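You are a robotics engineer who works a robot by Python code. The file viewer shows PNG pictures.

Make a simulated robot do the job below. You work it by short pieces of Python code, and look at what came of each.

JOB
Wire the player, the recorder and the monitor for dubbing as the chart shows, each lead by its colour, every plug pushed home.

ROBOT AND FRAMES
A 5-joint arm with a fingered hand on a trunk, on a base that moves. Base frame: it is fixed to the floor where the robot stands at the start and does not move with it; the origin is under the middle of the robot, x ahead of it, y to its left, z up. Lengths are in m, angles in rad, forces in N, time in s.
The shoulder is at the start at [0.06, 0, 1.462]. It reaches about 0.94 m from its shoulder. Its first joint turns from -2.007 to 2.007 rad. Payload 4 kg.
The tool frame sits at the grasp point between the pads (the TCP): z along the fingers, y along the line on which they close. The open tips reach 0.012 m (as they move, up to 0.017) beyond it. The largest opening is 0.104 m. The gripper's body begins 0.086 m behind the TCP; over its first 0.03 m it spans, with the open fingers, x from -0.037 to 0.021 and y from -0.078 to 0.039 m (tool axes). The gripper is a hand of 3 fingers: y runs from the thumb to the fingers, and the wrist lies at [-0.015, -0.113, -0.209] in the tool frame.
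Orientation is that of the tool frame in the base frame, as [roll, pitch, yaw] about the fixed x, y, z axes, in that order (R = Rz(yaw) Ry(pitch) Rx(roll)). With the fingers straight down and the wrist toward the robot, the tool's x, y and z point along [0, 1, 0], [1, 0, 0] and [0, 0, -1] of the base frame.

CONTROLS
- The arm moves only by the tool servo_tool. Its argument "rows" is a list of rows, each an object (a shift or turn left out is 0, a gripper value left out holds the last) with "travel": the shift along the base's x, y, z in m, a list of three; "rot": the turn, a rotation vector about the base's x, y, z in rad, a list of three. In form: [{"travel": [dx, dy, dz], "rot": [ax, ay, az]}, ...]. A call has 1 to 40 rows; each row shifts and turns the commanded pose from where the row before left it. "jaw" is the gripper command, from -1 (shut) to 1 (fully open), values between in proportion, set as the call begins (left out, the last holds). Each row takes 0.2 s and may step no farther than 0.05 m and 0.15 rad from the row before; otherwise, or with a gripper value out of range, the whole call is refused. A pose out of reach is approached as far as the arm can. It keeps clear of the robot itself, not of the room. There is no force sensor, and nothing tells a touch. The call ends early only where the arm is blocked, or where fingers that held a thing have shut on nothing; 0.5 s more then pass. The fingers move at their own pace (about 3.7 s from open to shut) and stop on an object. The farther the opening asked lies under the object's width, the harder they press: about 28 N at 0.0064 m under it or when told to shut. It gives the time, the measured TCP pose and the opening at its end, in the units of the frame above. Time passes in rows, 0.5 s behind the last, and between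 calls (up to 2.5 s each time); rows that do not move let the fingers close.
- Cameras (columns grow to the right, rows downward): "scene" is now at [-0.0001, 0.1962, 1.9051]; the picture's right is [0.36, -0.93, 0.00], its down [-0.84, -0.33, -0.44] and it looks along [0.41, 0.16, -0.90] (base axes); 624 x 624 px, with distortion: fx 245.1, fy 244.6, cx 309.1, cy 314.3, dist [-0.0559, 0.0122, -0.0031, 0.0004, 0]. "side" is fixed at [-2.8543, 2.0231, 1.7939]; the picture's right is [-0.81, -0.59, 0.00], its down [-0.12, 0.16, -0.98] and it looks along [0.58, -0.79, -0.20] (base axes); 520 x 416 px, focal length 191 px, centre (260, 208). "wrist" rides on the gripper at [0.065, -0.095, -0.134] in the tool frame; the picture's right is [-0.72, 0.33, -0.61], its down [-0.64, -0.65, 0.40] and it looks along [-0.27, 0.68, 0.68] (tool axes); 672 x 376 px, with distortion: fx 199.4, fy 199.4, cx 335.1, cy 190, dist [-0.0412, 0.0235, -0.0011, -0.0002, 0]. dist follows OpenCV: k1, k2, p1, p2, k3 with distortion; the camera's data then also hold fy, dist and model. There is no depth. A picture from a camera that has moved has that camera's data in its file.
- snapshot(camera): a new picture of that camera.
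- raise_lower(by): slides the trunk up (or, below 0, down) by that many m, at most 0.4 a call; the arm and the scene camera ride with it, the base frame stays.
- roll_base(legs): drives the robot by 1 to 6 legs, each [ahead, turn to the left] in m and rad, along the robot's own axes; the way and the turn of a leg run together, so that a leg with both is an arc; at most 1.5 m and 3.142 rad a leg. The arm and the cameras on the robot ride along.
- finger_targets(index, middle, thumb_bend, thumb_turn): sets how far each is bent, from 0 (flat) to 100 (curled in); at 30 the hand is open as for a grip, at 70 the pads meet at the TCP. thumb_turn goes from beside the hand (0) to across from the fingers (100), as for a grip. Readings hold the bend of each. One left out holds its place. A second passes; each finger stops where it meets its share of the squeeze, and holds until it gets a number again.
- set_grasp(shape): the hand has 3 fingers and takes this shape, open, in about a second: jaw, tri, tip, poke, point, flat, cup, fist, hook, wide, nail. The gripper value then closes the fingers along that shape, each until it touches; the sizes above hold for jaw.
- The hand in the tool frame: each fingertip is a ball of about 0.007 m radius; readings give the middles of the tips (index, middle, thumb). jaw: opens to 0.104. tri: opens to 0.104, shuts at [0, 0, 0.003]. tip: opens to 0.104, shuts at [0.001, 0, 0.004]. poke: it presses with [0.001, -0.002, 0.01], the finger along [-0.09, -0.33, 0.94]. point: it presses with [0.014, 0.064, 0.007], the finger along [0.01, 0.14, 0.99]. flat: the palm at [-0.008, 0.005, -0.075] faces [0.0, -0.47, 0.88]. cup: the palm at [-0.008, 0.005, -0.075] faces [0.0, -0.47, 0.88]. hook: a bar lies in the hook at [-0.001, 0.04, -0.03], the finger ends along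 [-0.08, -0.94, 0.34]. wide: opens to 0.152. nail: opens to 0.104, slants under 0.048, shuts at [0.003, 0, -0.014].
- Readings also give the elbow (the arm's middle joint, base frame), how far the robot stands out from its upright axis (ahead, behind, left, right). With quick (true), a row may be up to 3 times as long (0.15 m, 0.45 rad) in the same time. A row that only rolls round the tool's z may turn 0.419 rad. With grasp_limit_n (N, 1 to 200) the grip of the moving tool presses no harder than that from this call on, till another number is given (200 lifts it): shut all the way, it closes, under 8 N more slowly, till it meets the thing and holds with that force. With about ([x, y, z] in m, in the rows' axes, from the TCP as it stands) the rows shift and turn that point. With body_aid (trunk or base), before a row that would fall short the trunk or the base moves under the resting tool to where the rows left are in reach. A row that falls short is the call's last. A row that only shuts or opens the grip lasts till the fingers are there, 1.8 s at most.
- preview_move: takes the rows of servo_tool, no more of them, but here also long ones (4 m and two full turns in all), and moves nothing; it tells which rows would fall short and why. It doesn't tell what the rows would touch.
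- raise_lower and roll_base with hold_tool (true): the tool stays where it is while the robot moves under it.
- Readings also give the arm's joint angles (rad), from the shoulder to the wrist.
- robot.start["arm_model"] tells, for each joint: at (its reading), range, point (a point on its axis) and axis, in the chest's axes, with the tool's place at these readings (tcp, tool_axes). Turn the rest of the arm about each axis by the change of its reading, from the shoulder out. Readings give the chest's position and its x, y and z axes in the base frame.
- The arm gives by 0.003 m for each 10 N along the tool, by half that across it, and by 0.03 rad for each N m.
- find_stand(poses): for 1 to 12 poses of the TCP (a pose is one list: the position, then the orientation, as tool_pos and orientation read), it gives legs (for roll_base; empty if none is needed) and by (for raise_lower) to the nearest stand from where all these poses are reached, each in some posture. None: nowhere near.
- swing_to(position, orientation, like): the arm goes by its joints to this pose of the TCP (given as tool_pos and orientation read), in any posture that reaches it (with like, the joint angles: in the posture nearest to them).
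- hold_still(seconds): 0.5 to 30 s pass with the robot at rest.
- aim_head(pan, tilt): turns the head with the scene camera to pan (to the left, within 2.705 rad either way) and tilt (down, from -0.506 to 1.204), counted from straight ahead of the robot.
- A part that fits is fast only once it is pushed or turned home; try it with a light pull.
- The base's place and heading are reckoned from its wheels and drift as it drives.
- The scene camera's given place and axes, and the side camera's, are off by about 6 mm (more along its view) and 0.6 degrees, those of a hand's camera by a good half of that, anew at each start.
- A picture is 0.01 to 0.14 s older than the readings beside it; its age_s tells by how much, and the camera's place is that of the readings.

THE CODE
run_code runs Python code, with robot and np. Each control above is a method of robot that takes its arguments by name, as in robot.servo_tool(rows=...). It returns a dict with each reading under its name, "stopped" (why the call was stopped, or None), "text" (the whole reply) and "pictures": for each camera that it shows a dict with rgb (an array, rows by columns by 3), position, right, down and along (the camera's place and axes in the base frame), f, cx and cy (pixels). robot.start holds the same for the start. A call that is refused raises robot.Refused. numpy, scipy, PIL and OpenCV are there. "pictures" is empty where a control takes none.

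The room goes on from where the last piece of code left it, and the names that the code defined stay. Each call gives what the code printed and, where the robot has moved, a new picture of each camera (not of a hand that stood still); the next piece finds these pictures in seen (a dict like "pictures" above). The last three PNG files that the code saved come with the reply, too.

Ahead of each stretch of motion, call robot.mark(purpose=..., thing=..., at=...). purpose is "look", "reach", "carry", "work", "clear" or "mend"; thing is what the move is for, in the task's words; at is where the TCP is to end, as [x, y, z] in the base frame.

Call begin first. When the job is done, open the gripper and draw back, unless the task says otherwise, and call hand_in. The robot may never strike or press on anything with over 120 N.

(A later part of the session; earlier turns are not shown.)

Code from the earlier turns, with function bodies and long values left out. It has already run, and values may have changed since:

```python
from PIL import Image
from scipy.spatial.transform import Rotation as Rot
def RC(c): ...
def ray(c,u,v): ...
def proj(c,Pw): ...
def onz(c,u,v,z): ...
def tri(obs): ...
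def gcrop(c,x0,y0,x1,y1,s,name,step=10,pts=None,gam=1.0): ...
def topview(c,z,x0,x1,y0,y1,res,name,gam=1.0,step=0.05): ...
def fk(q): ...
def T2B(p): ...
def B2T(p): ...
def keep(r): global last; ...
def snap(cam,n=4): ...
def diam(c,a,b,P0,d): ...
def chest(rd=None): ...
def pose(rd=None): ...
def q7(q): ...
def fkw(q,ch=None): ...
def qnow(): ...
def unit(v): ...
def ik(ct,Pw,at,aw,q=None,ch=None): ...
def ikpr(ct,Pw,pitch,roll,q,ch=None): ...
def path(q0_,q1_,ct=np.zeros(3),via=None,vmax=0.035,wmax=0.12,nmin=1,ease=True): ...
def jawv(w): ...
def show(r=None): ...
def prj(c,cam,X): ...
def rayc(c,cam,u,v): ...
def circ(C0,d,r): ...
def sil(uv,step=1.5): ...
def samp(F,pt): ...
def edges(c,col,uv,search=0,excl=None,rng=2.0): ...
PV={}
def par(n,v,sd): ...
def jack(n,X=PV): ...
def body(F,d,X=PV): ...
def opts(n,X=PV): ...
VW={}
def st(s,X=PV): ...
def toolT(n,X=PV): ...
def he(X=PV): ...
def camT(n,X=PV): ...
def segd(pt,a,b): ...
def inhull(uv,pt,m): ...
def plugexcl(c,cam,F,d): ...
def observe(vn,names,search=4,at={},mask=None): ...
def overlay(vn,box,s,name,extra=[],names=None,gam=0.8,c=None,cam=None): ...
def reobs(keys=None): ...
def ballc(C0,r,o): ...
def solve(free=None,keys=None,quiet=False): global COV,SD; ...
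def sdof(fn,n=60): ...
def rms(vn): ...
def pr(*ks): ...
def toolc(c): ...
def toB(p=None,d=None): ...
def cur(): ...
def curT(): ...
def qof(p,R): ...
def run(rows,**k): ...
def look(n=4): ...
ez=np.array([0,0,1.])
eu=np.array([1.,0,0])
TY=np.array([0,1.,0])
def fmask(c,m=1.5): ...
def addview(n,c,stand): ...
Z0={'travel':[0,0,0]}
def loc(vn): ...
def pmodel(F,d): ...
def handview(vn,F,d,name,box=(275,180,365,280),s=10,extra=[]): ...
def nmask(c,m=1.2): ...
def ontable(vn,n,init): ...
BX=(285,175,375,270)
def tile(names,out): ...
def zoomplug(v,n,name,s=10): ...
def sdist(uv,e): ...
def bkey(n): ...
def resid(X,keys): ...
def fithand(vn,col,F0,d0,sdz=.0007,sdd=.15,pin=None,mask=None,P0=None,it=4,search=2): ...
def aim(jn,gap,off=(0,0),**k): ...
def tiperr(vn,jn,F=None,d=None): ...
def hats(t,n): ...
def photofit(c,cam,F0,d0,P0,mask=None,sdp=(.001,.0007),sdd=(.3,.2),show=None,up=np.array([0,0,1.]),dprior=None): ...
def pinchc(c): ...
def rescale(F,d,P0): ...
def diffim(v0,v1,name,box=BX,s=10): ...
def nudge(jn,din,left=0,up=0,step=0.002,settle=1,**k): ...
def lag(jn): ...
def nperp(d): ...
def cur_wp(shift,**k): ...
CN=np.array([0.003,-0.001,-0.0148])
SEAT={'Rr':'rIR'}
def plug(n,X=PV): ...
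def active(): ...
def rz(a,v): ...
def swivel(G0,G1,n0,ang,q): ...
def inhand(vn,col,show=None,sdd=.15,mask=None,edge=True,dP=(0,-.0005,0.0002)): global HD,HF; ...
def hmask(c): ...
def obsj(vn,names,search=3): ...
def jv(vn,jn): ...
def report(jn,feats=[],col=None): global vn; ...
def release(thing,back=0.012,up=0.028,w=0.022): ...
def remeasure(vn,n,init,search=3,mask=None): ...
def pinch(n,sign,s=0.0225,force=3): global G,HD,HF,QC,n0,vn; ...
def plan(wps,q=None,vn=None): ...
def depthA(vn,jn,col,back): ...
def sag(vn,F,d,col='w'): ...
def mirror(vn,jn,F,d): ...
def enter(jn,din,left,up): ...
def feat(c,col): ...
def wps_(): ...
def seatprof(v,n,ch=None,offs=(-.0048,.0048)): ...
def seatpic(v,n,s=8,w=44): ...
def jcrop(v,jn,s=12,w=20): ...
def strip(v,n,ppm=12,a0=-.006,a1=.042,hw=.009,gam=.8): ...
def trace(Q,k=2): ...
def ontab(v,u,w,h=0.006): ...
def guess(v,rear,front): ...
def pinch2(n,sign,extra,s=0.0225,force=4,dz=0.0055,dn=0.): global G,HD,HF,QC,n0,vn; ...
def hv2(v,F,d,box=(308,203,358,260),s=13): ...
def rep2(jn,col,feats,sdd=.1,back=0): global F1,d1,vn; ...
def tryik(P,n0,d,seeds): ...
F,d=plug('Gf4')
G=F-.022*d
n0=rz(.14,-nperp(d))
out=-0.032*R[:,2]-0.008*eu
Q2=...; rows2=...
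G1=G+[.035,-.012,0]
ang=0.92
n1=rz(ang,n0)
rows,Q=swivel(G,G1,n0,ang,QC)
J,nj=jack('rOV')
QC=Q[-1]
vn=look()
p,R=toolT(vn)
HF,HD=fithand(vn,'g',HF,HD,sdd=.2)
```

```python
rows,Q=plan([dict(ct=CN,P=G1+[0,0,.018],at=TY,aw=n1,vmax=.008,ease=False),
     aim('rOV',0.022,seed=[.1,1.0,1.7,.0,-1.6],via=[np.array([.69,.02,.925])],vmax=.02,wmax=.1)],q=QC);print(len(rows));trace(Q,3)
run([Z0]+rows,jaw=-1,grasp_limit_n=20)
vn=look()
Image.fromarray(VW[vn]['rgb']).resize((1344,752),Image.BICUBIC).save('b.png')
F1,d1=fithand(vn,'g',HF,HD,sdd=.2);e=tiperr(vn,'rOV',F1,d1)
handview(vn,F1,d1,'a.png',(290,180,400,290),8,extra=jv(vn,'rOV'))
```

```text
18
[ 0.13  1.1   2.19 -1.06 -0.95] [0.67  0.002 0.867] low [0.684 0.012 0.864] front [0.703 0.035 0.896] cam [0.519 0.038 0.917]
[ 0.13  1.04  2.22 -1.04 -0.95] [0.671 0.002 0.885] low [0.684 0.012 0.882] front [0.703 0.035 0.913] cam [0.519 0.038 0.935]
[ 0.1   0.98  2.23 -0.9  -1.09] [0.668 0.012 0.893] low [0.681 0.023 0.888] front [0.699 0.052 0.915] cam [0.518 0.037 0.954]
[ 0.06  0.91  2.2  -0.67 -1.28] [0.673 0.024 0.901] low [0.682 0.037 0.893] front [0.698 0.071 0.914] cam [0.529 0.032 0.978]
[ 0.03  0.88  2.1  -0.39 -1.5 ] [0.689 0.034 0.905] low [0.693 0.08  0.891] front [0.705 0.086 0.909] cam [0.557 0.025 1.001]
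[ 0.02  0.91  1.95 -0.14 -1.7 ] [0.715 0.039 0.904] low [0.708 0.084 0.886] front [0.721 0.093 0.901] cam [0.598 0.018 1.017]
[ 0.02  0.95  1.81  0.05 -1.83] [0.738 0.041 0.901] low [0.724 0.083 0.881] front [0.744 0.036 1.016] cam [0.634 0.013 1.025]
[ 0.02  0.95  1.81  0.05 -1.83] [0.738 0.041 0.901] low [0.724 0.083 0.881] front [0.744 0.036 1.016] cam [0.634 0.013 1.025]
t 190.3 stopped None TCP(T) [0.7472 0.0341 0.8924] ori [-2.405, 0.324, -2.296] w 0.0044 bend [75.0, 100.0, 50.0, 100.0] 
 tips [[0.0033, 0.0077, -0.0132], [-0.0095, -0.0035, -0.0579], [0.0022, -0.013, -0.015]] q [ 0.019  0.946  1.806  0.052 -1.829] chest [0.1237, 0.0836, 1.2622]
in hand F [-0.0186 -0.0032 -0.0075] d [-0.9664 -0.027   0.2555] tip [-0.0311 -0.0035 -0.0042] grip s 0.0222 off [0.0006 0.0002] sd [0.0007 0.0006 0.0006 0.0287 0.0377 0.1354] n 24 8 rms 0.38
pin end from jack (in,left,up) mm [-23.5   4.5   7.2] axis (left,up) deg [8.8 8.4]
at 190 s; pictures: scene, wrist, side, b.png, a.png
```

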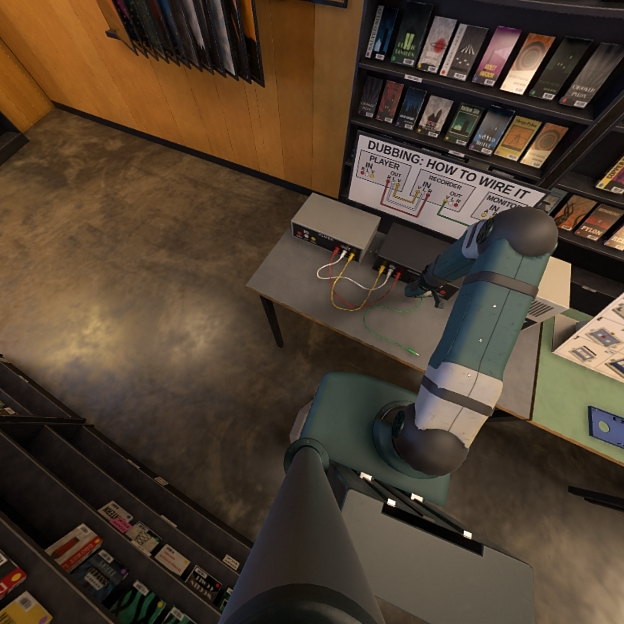

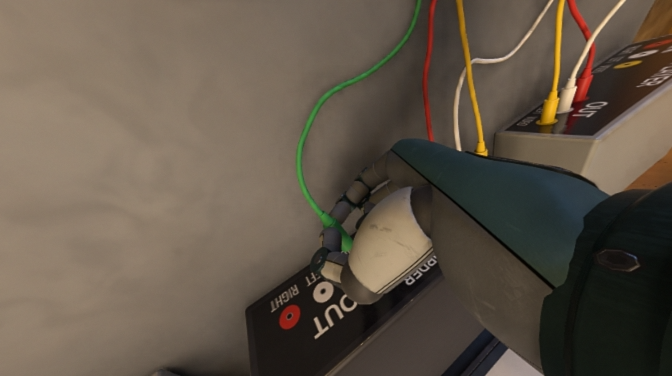

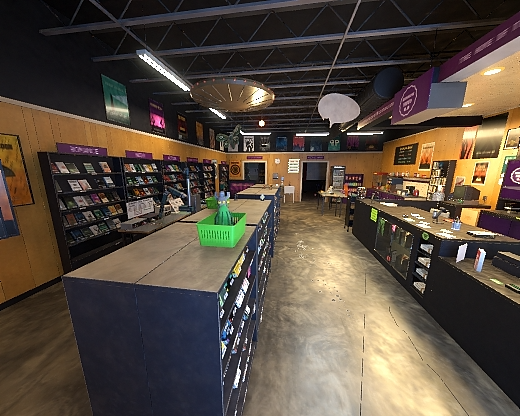

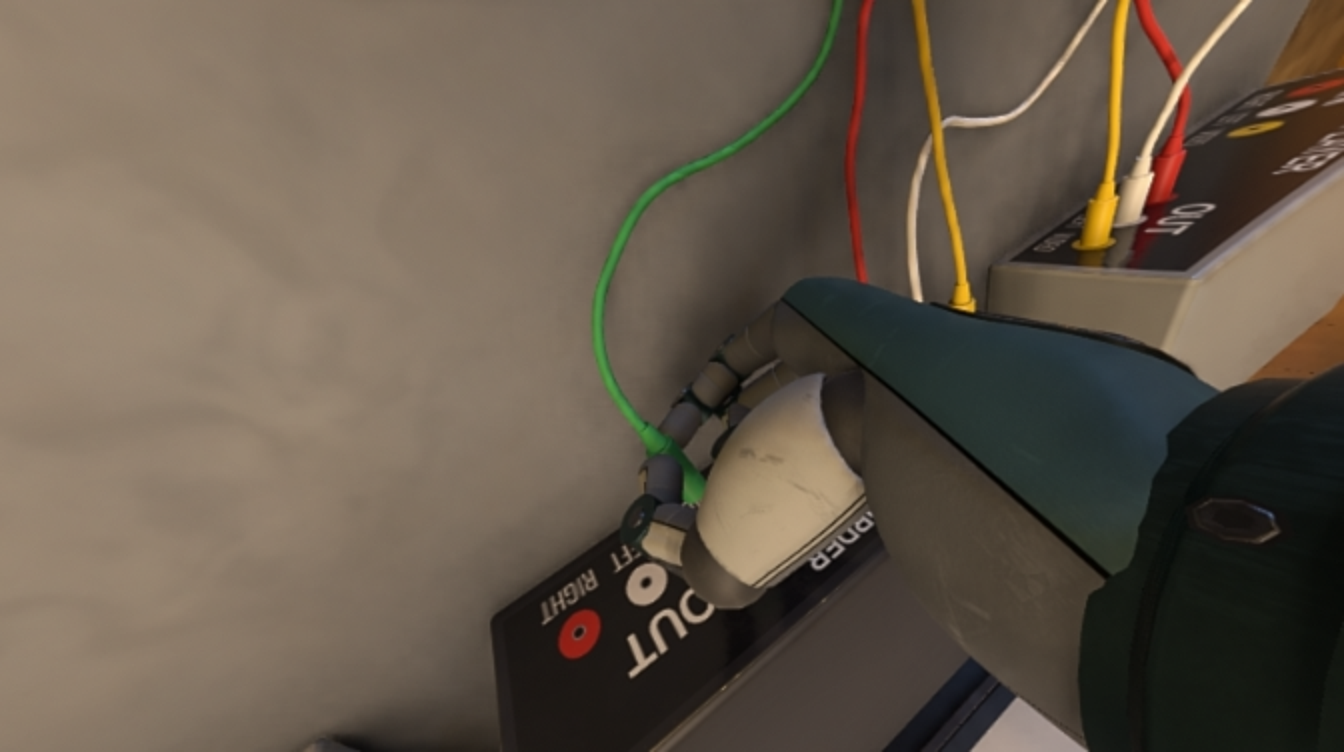

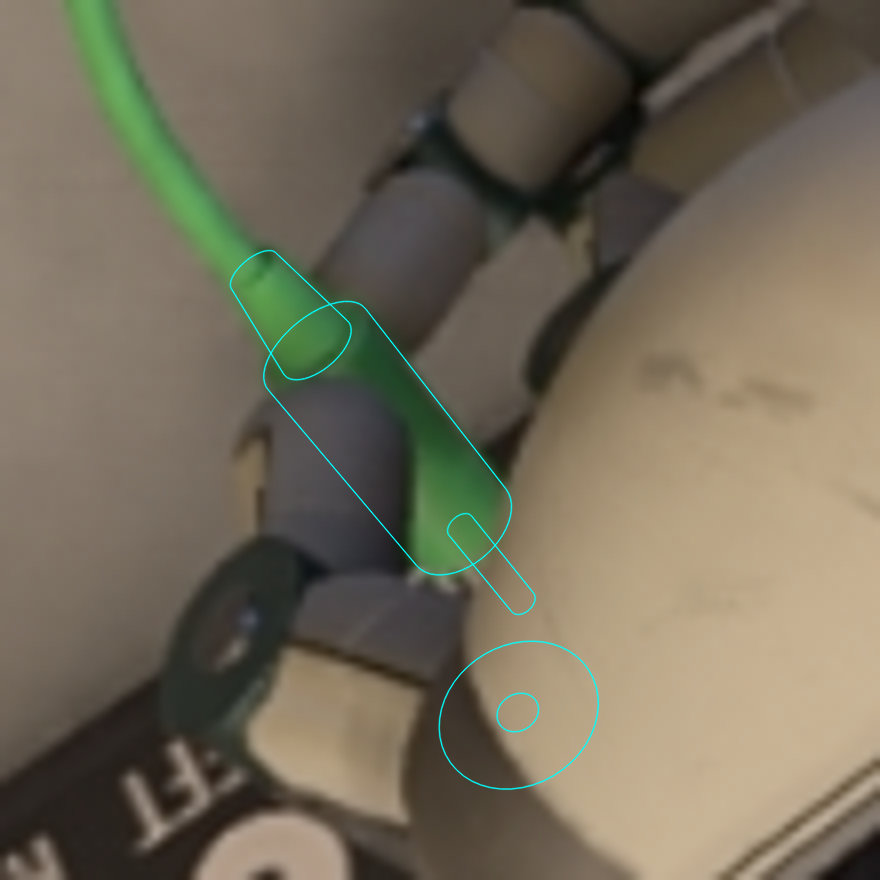

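```python
obsj(vn,['rOL','rOR','pOV','pIV'],2);loc(vn)
c=VW[vn];F1,d1=fithand(vn,'g',F1,d1,sdd=.3,search=0);e=tiperr(vn,'rOV',F1,d1)
F2,d2=photofit(c,he(),F1,d1,pinchc(c),nmask(c),show='c.png',sdp=(.00012,.00012));e=tiperr(vn,'rOV',F2,d2)
Image.fromarray(np.hstack([hv2(vn,F1,d1),hv2(vn,F2,d2)])).save('a.png')
```

```text
rOL:0.11(33) rOR:0.07(46) pOV:0.13(9) pIV:0.14(39)
corr [ 0.0011  0.0005 -0.0001  0.0003 -0.0004  0.0005]
in hand F [-0.0187 -0.0031 -0.0074] d [-0.9657 -0.024   0.2586] tip [-0.0313 -0.0034 -0.004 ] grip s 0.0224 off [0.0005 0.0002] sd [0.0006 0.0006 0.0006 0.0318 0.0398 0.1361] n 22 8 rms 0.35
pin end from jack (in,left,up) mm [-22.2   5.    6.9] axis (left,up) deg [8.9 8.2]
photo F [-0.0186 -0.0034 -0.0093] d [-0.9842 -0.06    0.1666] tip [-0.0314 -0.0042 -0.0072] s 0.0218 off [0.0001 0.0001] blur [ 0.8651  1.1251 -0.0712] sd [0.0002 0.0001 0.0001 0.0153 0.0182] rms 0.48
pin end from jack (in,left,up) mm [-23.5   6.1   9.7] axis (left,up) deg [10.5 13.6]
at 190 s; pictures: c.png, a.png
```

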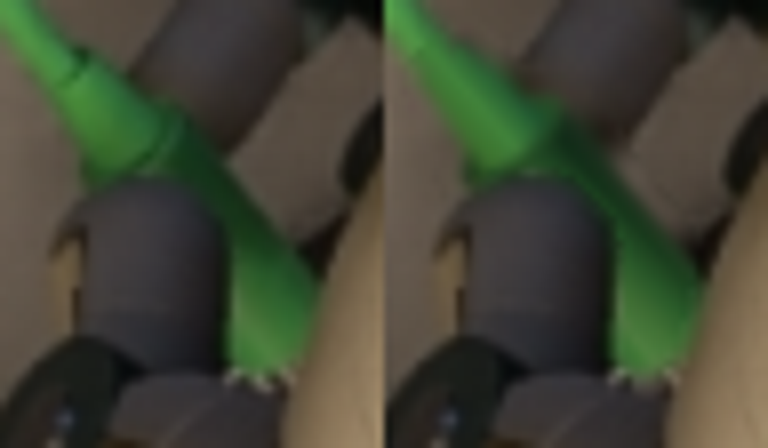

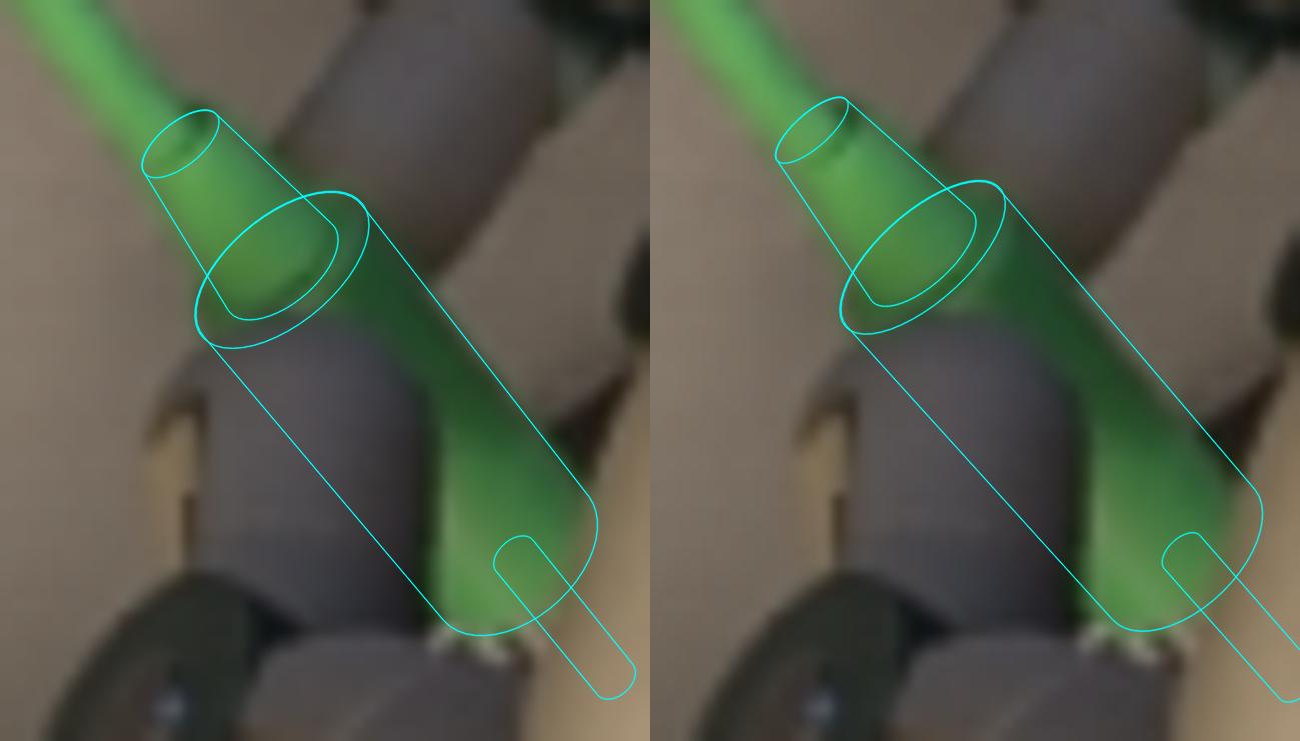

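```python
HF,HD=F1,d1
w=aim('rOV',0.0045,vmax=.006,wmax=.06);w['at']=unit(HD+[0.01,0,0.035])
rows,Q=plan([w],vn=vn);print(len(rows));trace(Q,3)
run(rows+[Z0]*2)
FE=['rOL','rOR','pIV']
rep2('rOV','g',FE,sdd=.2)
Image.fromarray(np.hstack([hv2(vn,HF,HD),hv2(vn,F1,d1)])).save('b.png')
```

```text
3
[ 0.02  0.95  1.81  0.05 -1.83] [0.738 0.041 0.903] low [0.724 0.083 0.882] front [0.744 0.036 1.017] cam [0.635 0.012 1.026]
[ 0.02  1.01  1.63  0.29 -1.7 ] [0.756 0.041 0.9  ] low [0.745 0.085 0.882] front [0.774 0.032 1.013] cam [0.664 0.022 1.034]
[ 0.02  1.01  1.63  0.29 -1.7 ] [0.756 0.041 0.9  ] low [0.745 0.085 0.882] front [0.774 0.032 1.013] cam [0.664 0.022 1.034]
t 191.4 stopped None TCP(T) [0.7621 0.0332 0.8884] ori [-2.467, 0.22, -2.445] w 0.0042 bend [75.0, 100.0, 50.0, 100.0] 
 tips [[0.0035, 0.008, -0.0132], [-0.0091, -0.003, -0.0593], [0.0033, -0.0138, -0.0144]] q [ 0.026  1.007  1.625  0.288 -1.7  ] chest [0.1236, 0.0836, 1.2622]
rOL:0.12(23) rOR:0.08(47)
corr [ 0.0019  0.0006  0.0011 -0.0003 -0.0005  0.0009]
pin end from jack (in,left,up) mm [-4.4 -1.1 -0.3] axis (left,up) deg [1.4 1.5]
in hand F [-0.0189 -0.003  -0.0074] d [-0.9686 -0.0273  0.2472] tip [-0.0315 -0.0034 -0.0042] grip s 0.0230 off [0.0001 0.    ] sd [0.0006 0.0005 0.0006 0.0306 0.0381 0.1398] n 24 9 rms 0.38
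pin end from jack (in,left,up) mm [-4.3 -0.9 -0.1] axis (left,up) deg [1.6 2.2]
head [0.1257 0.2114 1.7052]
aim minus measured (in,left,up) mm [0.8 0.6 0.7]
at 191 s; pictures: scene, wrist, side, a.png, b.png
```

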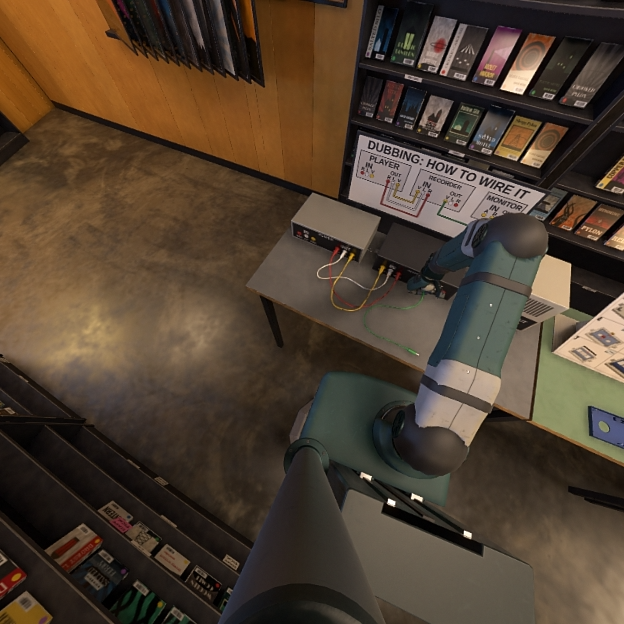

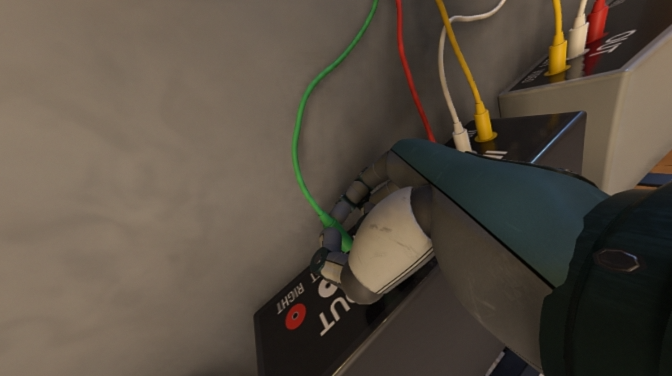

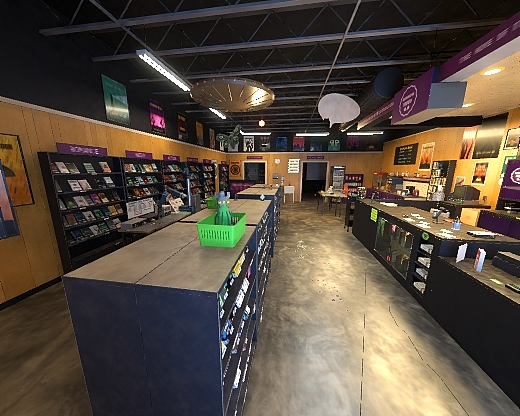

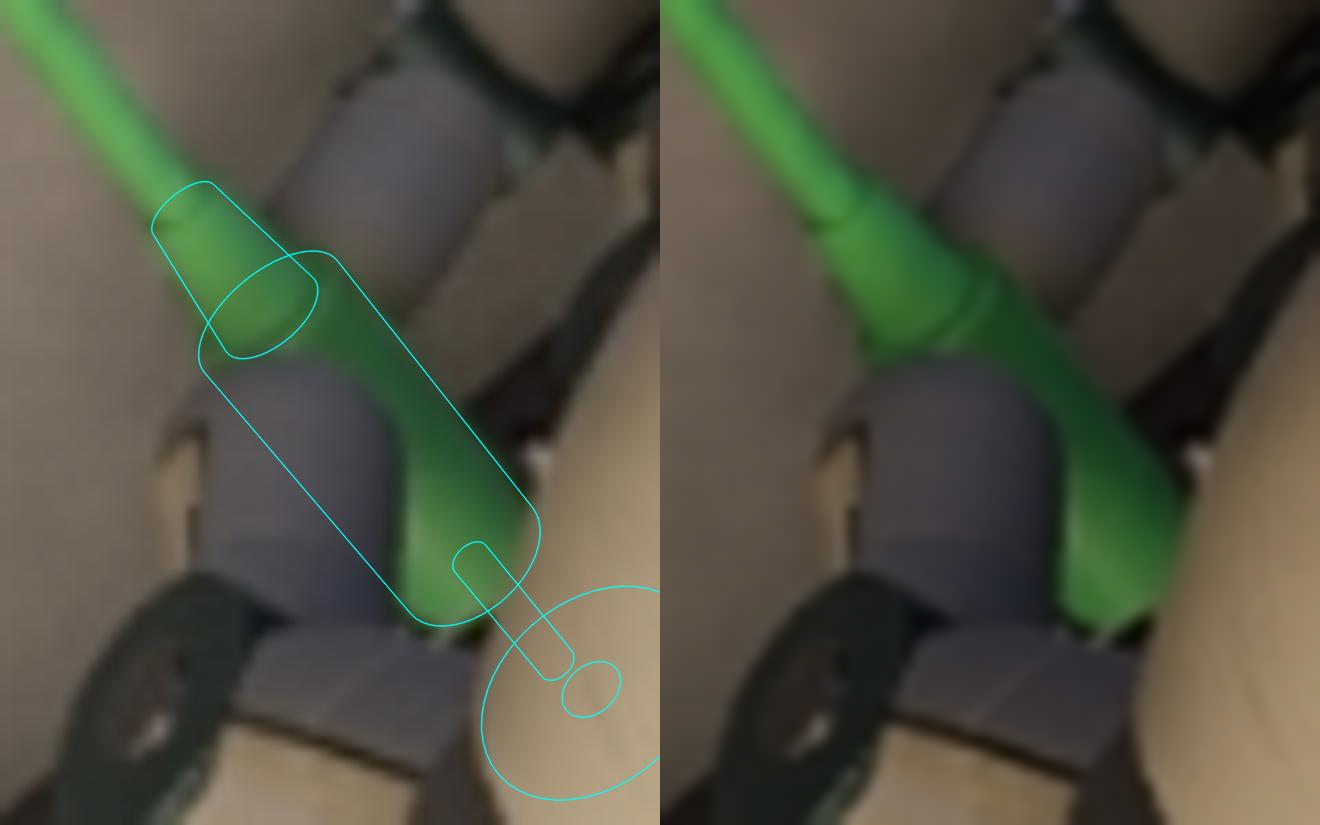

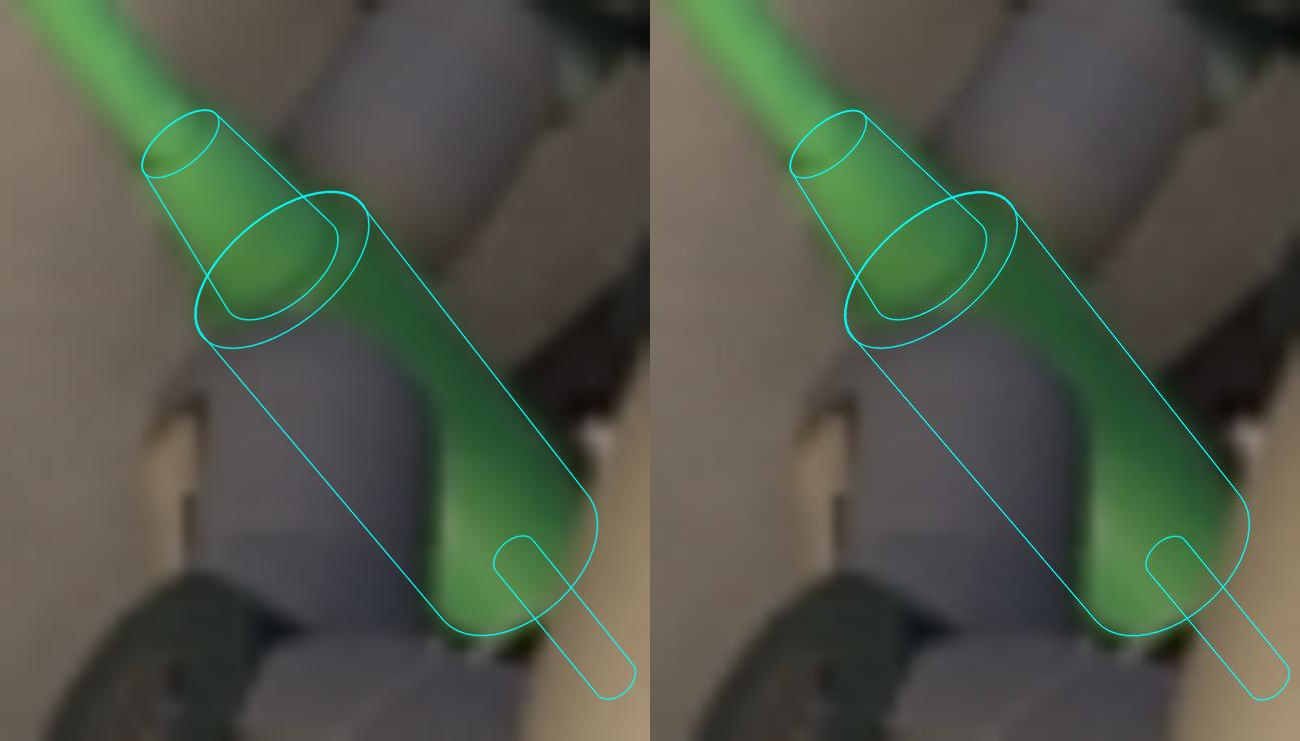

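```python
HF,HD=(HF+F1)/2,unit(HD+d1)
p,R=curT();robot.mark(purpose='work',thing='green plug into the recorder OUT VIDEO jack',at=toB(p+0.021*nj).tolist())
enter('rOV',0.010,0.0008,-0.0001)
FE=['rOL','rOR','rIV','pOV']
rep2('rOV','g',FE,sdd=.1)
```

```text
t 192.6 stopped None TCP(T) [0.7716 0.0338 0.8881] ori [-2.467, 0.221, -2.444] w 0.0044 bend [75.0, 100.0, 50.0, 100.0] 
 tips [[0.0035, 0.008, -0.0132], [-0.0091, -0.003, -0.0593], [0.0033, -0.0138, -0.0144]] q [ 0.026  1.021  1.59   0.307 -1.7  ] chest [0.1235, 0.0836, 1.2622]
rOL:0.11(25) rOR:0.08(48) rIV:0.09(15) pOV:0.22(12)
corr [ 0.0008  0.0002  0.0005  0.0009 -0.0007 -0.0004]
pin end from jack (in,left,up) mm [ 3.2 -0.  -0.1] axis (left,up) deg [1.5 2. ]
in hand F [-0.0183 -0.0028 -0.0073] d [-0.9667 -0.0165  0.2552] tip [-0.0309 -0.003  -0.004 ] grip s 0.0225 off [0.0001 0.    ] sd [0.0006 0.0005 0.0006 0.0294 0.0368 0.1477] n 25 8 rms 0.45
pin end from jack (in,left,up) mm [ 2.7  0.1 -0.5] axis (left,up) deg [1.8 1.6]
head [0.1255 0.2115 1.7052]
aim minus measured (in,left,up) mm [ 2.3 -0.2  0.1]
at 193 s; pictures: scene, wrist, side, a.png
```

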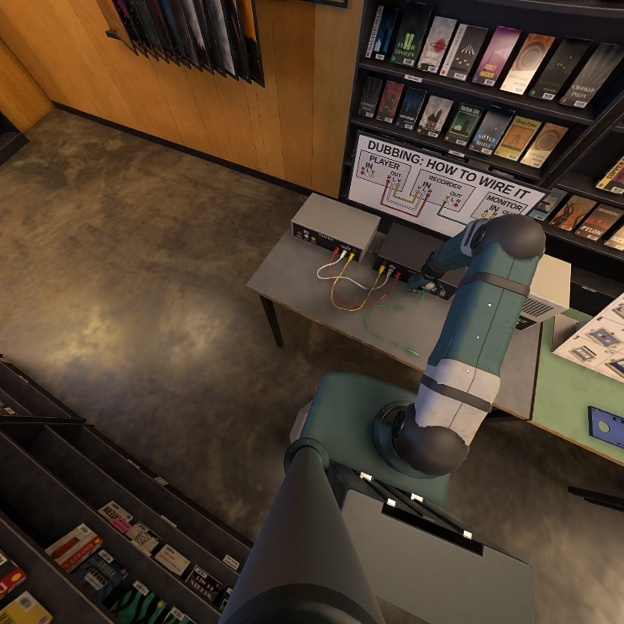

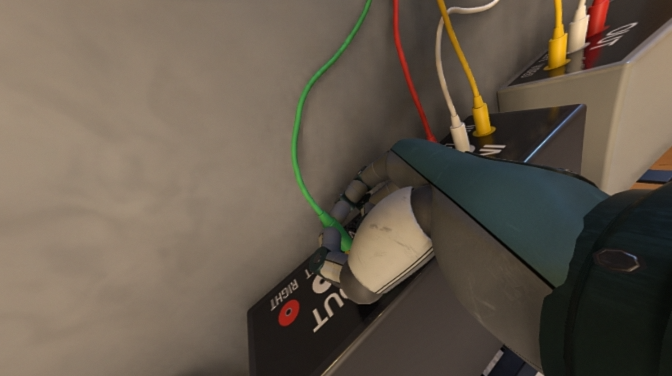

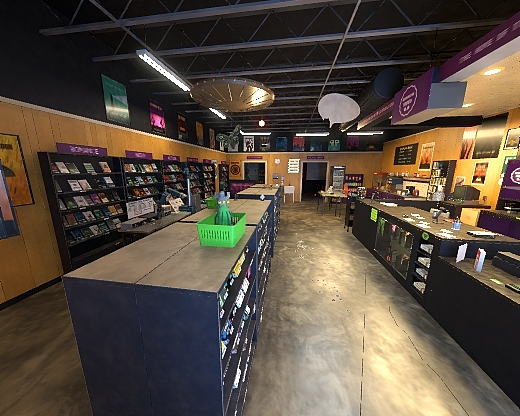

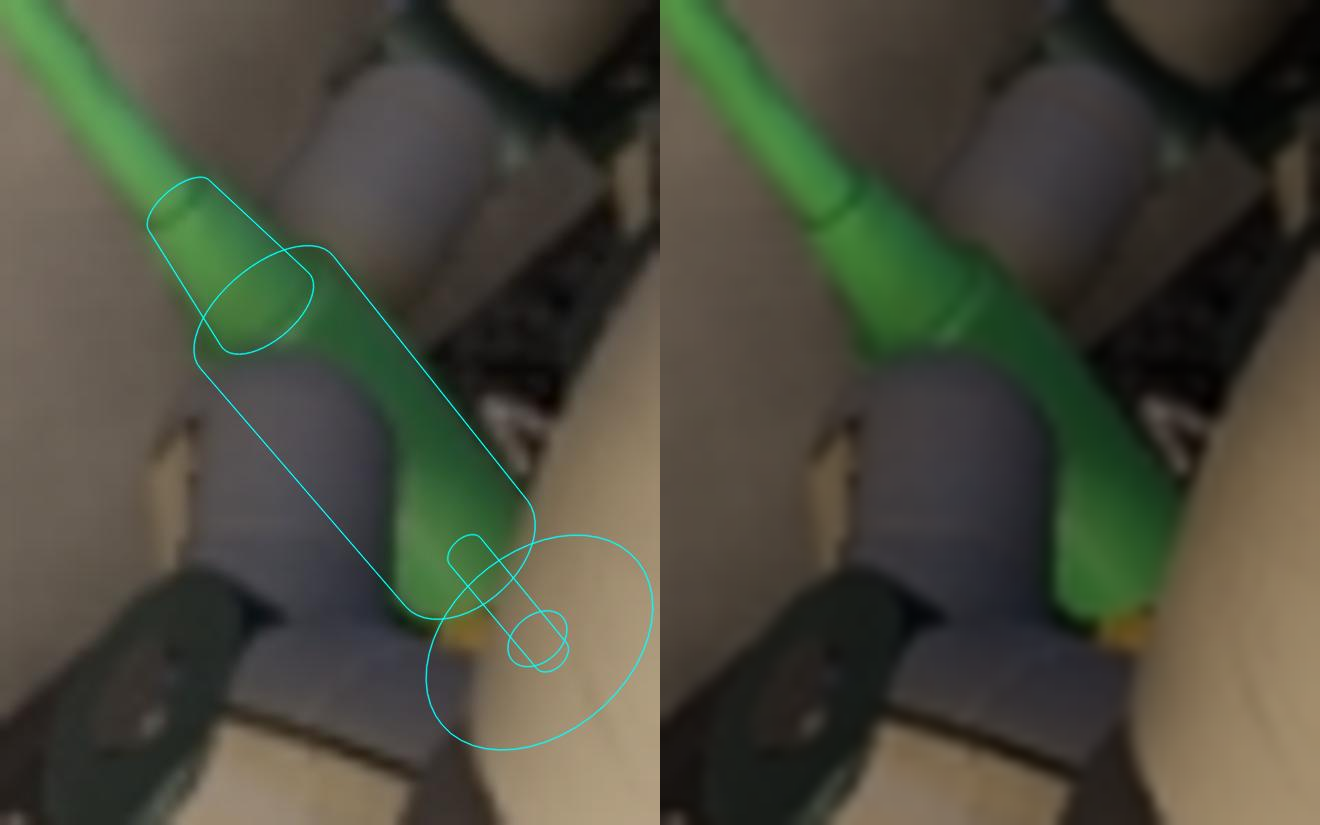

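```python
def pushlean(jn,d0,d1_,dlean,left=0,up=0):
    J,n=jack(jn);p,R=curT();a=R.T@n;P=p+R@CN+left*np.cross(ez,n)+up*ez
    a2=Rot.from_rotvec(dlean*unit(np.cross(a,[0,0,1.]))).apply(a)
    return plan([dict(ct=CN,P=P+d0*n,at=a,aw=n,vmax=.002,ease=False),dict(ct=CN,P=P+(d0+d1_)*n,at=a2,aw=n,vmax=.0022,wmax=.035,ease=False)])
rows,Q=pushlean('rOV',.008,.0115,np.radians(5),left=.0005,up=.0008);print(len(rows));trace(Q,4)
run(rows+[Z0],jaw=-1,grasp_limit_n=26)
rep2('rOV','g',FE,sdd=.15,back=.003)
par('Gr',[0,0,0],[.005,.06,.06]);SEAT['Gr']='rOV';va=vn
Image.fromarray(np.vstack([strip(vn,'Gr',a0=-.008,hw=.011),strip('73','Yr',a0=-.008,hw=.011),strip(vn,'Yr',a0=-.008,hw=.011),strip(vn,'Yp',a0=-.008,hw=.011)])).save('b.png')
```

```text
11
[ 0.03  1.02  1.6   0.3  -1.7 ] [0.763 0.041 0.899] low [0.752 0.085 0.882] front [0.781 0.031 1.012] cam [0.671 0.022 1.034]
[ 0.03  1.03  1.57  0.32 -1.7 ] [0.769 0.041 0.9  ] low [0.758 0.085 0.882] front [0.787 0.032 1.013] cam [0.677 0.022 1.034]
[ 0.03  1.03  1.57  0.28 -1.73] [0.776 0.041 0.9  ] low [0.765 0.085 0.882] front [0.791 0.033 1.013] cam [0.68  0.02  1.031]
[ 0.03  1.03  1.58  0.24 -1.76] [0.782 0.042 0.9  ] low [0.77  0.085 0.881] front [0.793 0.034 1.014] cam [0.682 0.018 1.028]
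t 195.1 stopped None TCP(T) [0.7811 0.0351 0.8884] ori [-2.443, 0.276, -2.387] w 0.0052 bend [75.0, 100.0, 50.0, 100.0] 
 tips [[0.0044, 0.0086, -0.0144], [-0.0091, -0.003, -0.0593], [0.0073, -0.012, -0.0162]] q [ 0.026  1.03   1.592  0.241 -1.754] chest [0.1204, 0.0816, 1.2619]
rOL:0.12(28) rOR:0.08(50) rIV:0.11(16) pOV:0.21(11)
corr [ 0.0015 -0.0002  0.0013  0.0014 -0.0005 -0.0001]
pin end from jack (in,left,up) mm [13.8  2.1  1.1] axis (left,up) deg [4.5 5.4]
in hand F [-0.0135 -0.003  -0.0078] d [-0.9443 -0.0661  0.3223] tip [-0.0257 -0.0038 -0.0036] grip s 0.0204 off [0.0006 0.0002] sd [0.0006 0.0006 0.0006 0.0302 0.0313 0.1504] n 28 8 rms 0.36
pin end from jack (in,left,up) mm [ 8.7  0.  -0.5] axis (left,up) deg [0.1 3.5]
head [0.1222 0.2115 1.7051]
aim minus measured (in,left,up) mm [12.  -1.1  3.2]
at 195 s; pictures: scene, wrist, side, a.png, b.png
```

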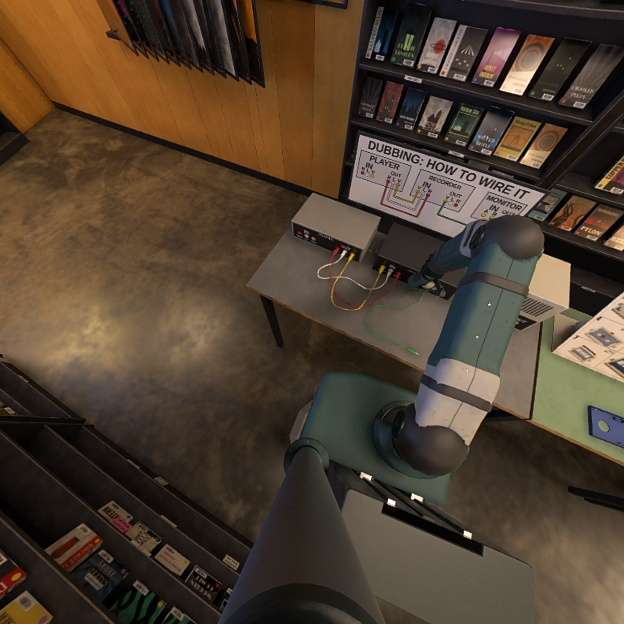

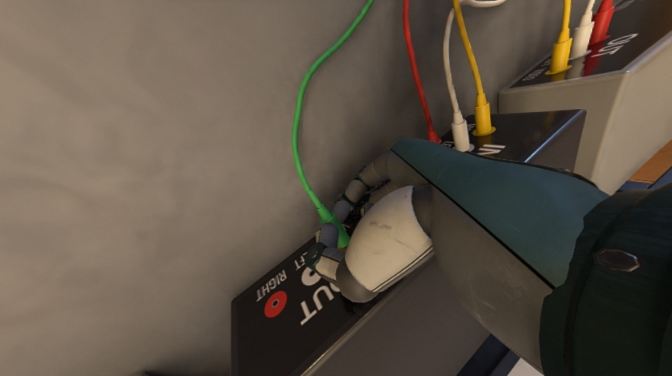

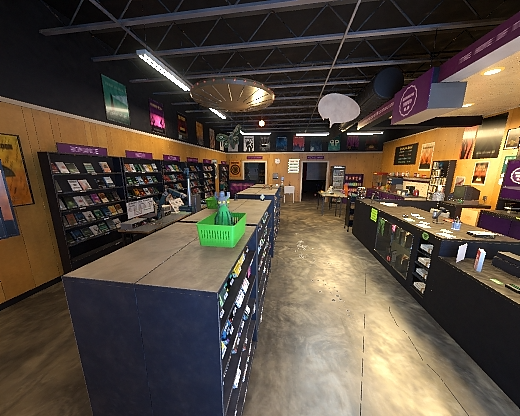

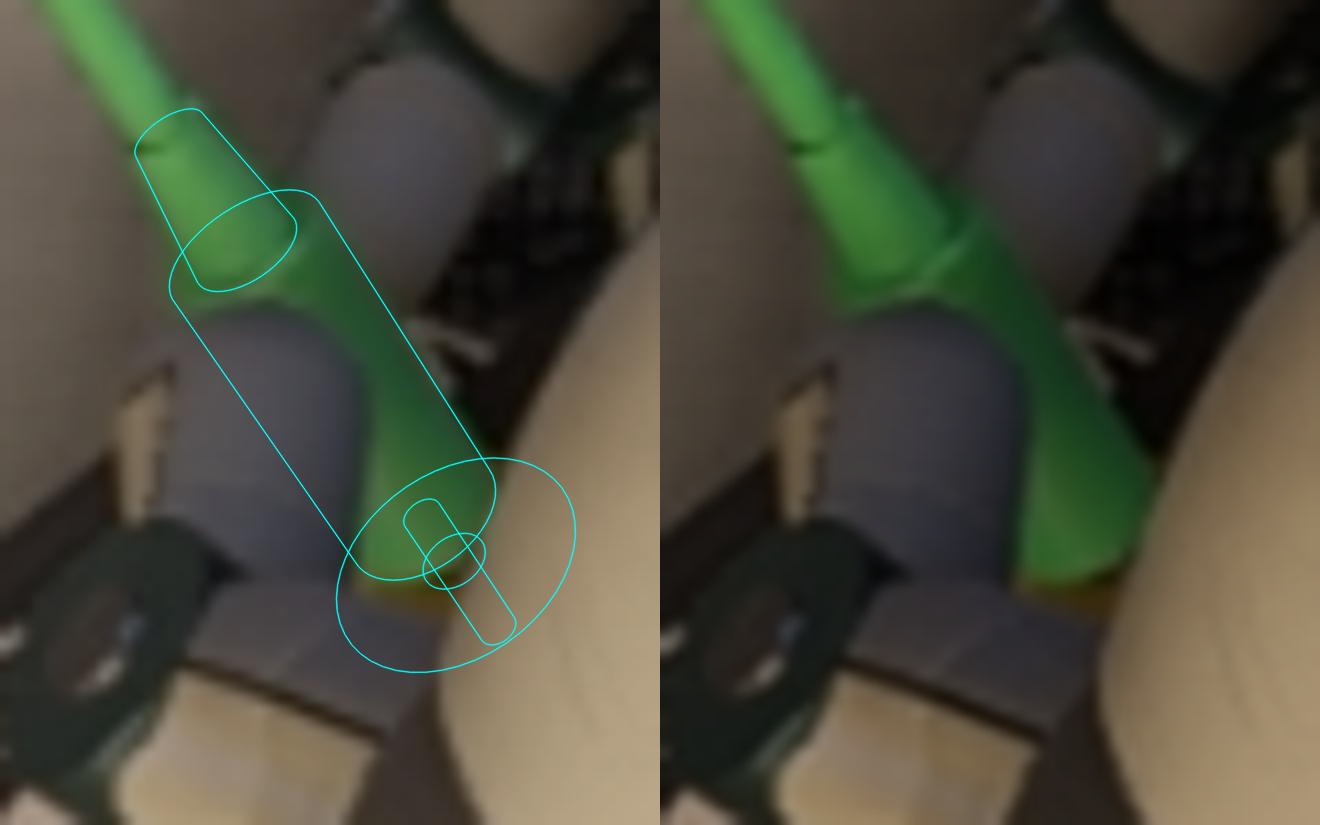

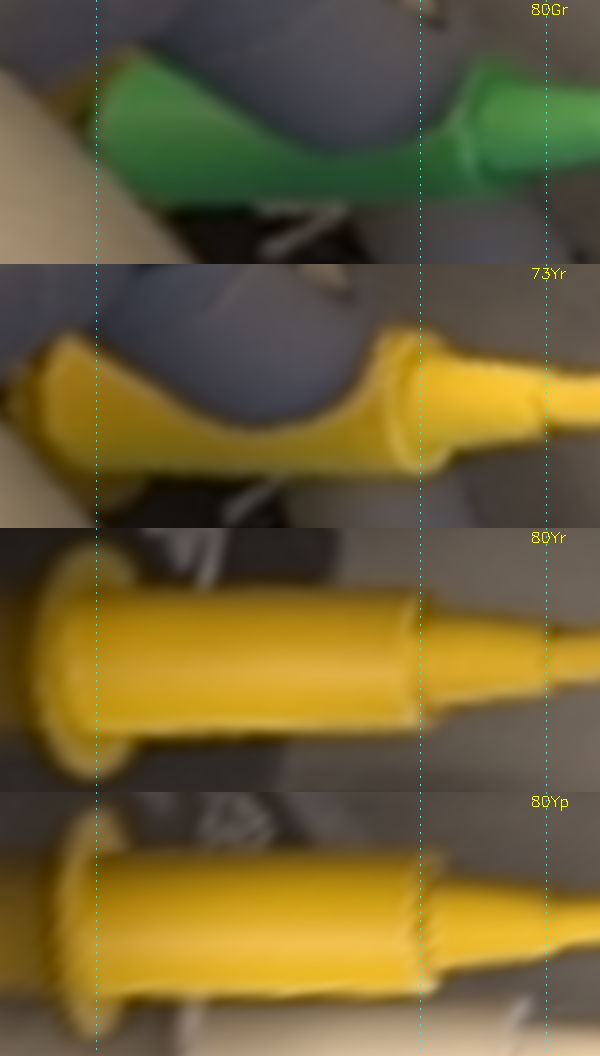

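```python
l_=np.cross(ez,nj)
run([{'travel':toB(d=.0012*ez+.0004*l_).tolist()}]*2+[{'travel':toB(d=.0015*nj).tolist()}]*2+[Z0])
rep2('rOV','g',FE,sdd=.15,back=.004)
Image.fromarray(np.vstack([strip(va,'Gr',a0=-.008,hw=.011),strip(vn,'Gr',a0=-.008,hw=.011),strip('73','Yr',a0=-.008,hw=.011)])).save('b.png')
```

```text
t 196.2 stopped None TCP(T) [0.7863 0.0358 0.8909] ori [-2.444, 0.273, -2.386] w 0.0046 bend [75.0, 100.0, 50.0, 100.0] 
 tips [[0.0051, 0.0085, -0.0135], [-0.0091, -0.003, -0.0593], [0.0073, -0.012, -0.0162]] q [ 0.024  1.033  1.576  0.257 -1.752] chest [0.1208, 0.0815, 1.2619]
rOL:0.14(26) rOR:0.09(49) rIV:0.08(14) pOV:0.13(12)
corr [ 0.0008 -0.     -0.0001  0.001  -0.0008  0.0008]
pin end from jack (in,left,up) mm [18.   2.4  3. ] axis (left,up) deg [4.4 5.2]
in hand F [-0.0134 -0.0026 -0.0068] d [-0.9354 -0.0656  0.3475] tip [-0.0256 -0.0035 -0.0023] grip s 0.0209 off [ 0.0001 -0.    ] sd [0.0006 0.0006 0.0006 0.0294 0.0296 0.1636] n 27 8 rms 0.38
pin end from jack (in,left,up) mm [13.2 -0.1  0.2] axis (left,up) deg [-0.9  2.1]
head [0.1227 0.2111 1.7052]
aim minus measured (in,left,up) mm [10.1 -0.4  2. ]
at 196 s; pictures: scene, wrist, side, a.png, b.png
```

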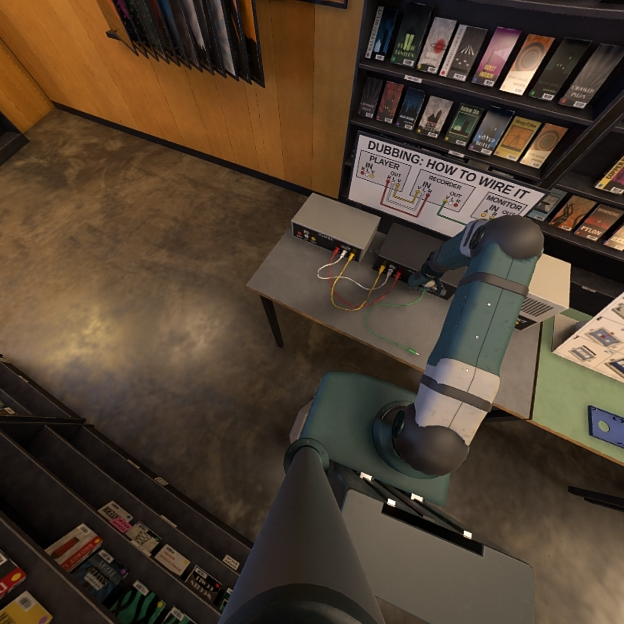

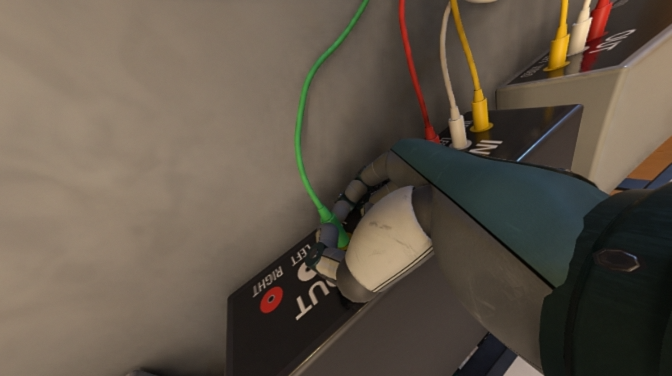

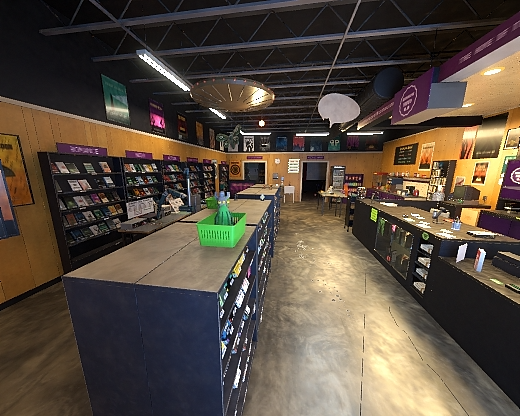

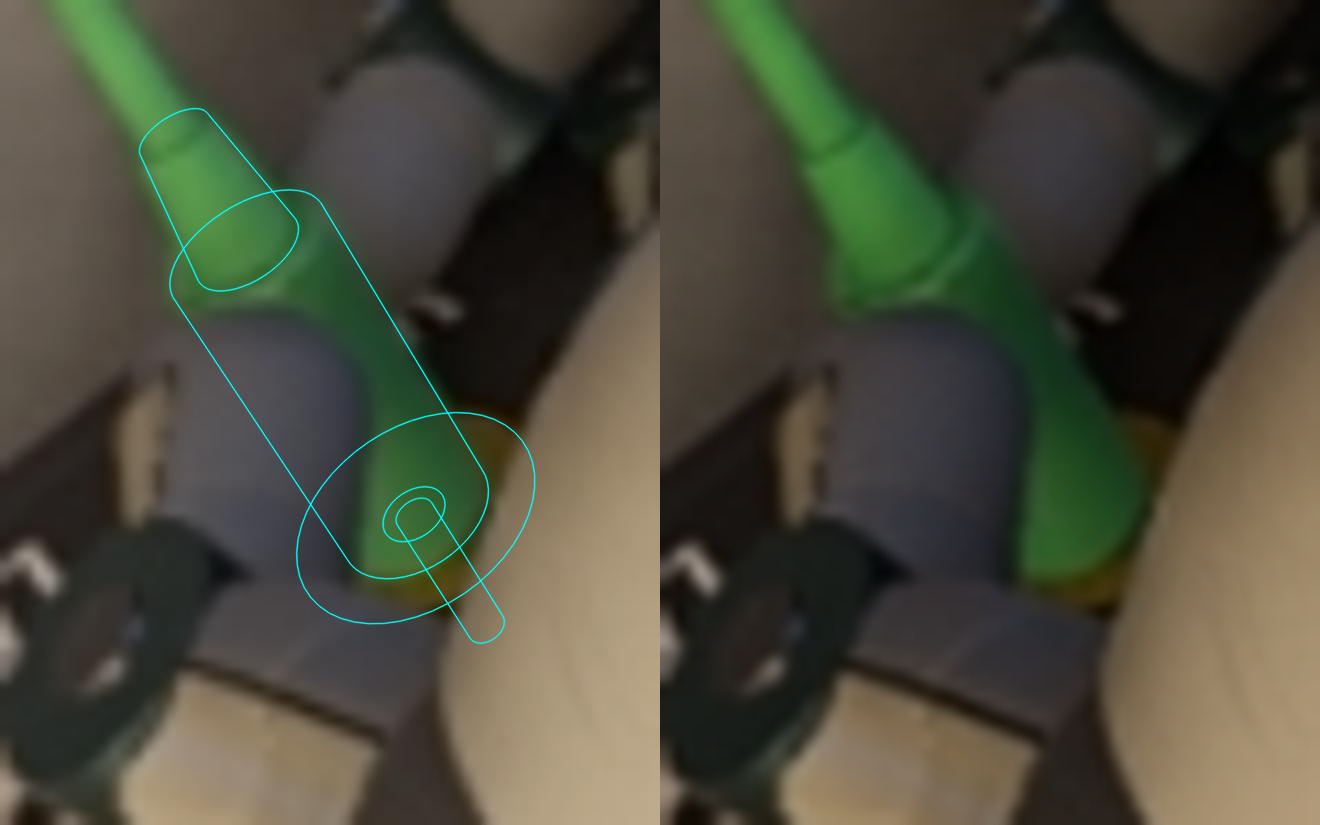

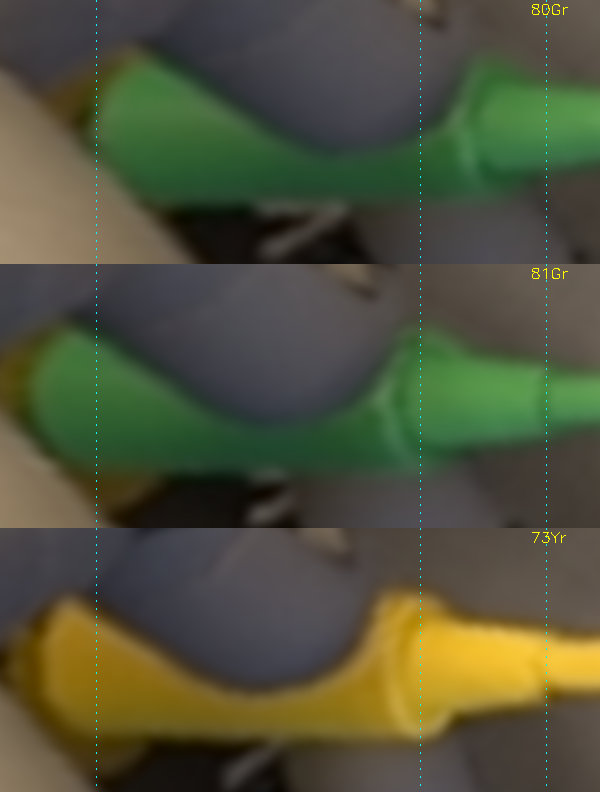

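```python
va=vn
nudge('rOV',-0.0145,step=.004)
rep2('rOV','g',FE,sdd=.15,back=.002)
Image.fromarray(np.vstack([strip(va,'Gr',a0=-.008,hw=.011),strip(vn,'Gr',a0=-.008,hw=.011),strip('73','Yr',a0=-.008,hw=.011)])).save('b.png')
gcrop(VW[vn]['S'],330,260,470,380,8,'c.png',step=10)
```

```text
t 197.3 stopped None TCP(T) [0.7821 0.0334 0.891 ] ori [-2.444, 0.285, -2.387] w 0.0036 bend [75.0, 100.0, 50.0, 100.0] 
 tips [[0.0051, 0.0085, -0.0135], [-0.0091, -0.003, -0.0593], [0.0054, -0.0122, -0.0159]] q [ 0.024  1.016  1.611  0.225 -1.749] chest [0.1232, 0.0814, 1.262]
rOL:0.11(26) rOR:0.11(50) rIV:0.10(15) pOV:0.08(10)
corr [ 0.0009  0.0004  0.0021 -0.0002 -0.0007  0.0027]
pin end from jack (in,left,up) mm [15.7  2.4  4.2] axis (left,up) deg [4.3 5.8]
in hand F [-0.0153 -0.0023 -0.0056] d [-0.9269 -0.0393  0.3733] tip [-0.0274 -0.0028 -0.0007] grip s 0.0222 off [0.0002 0.0001] sd [0.0006 0.0006 0.0006 0.0253 0.025  0.1357] n 27 8 rms 0.42
pin end from jack (in,left,up) mm [13.2 -0.   0.2] axis (left,up) deg [-0.8  0.6]
head [0.1271 0.2111 1.7053]
aim minus measured (in,left,up) mm [-2.4  0.1  3.7]
at 197 s; pictures: scene, wrist, side, a.png, b.png, c.png
```

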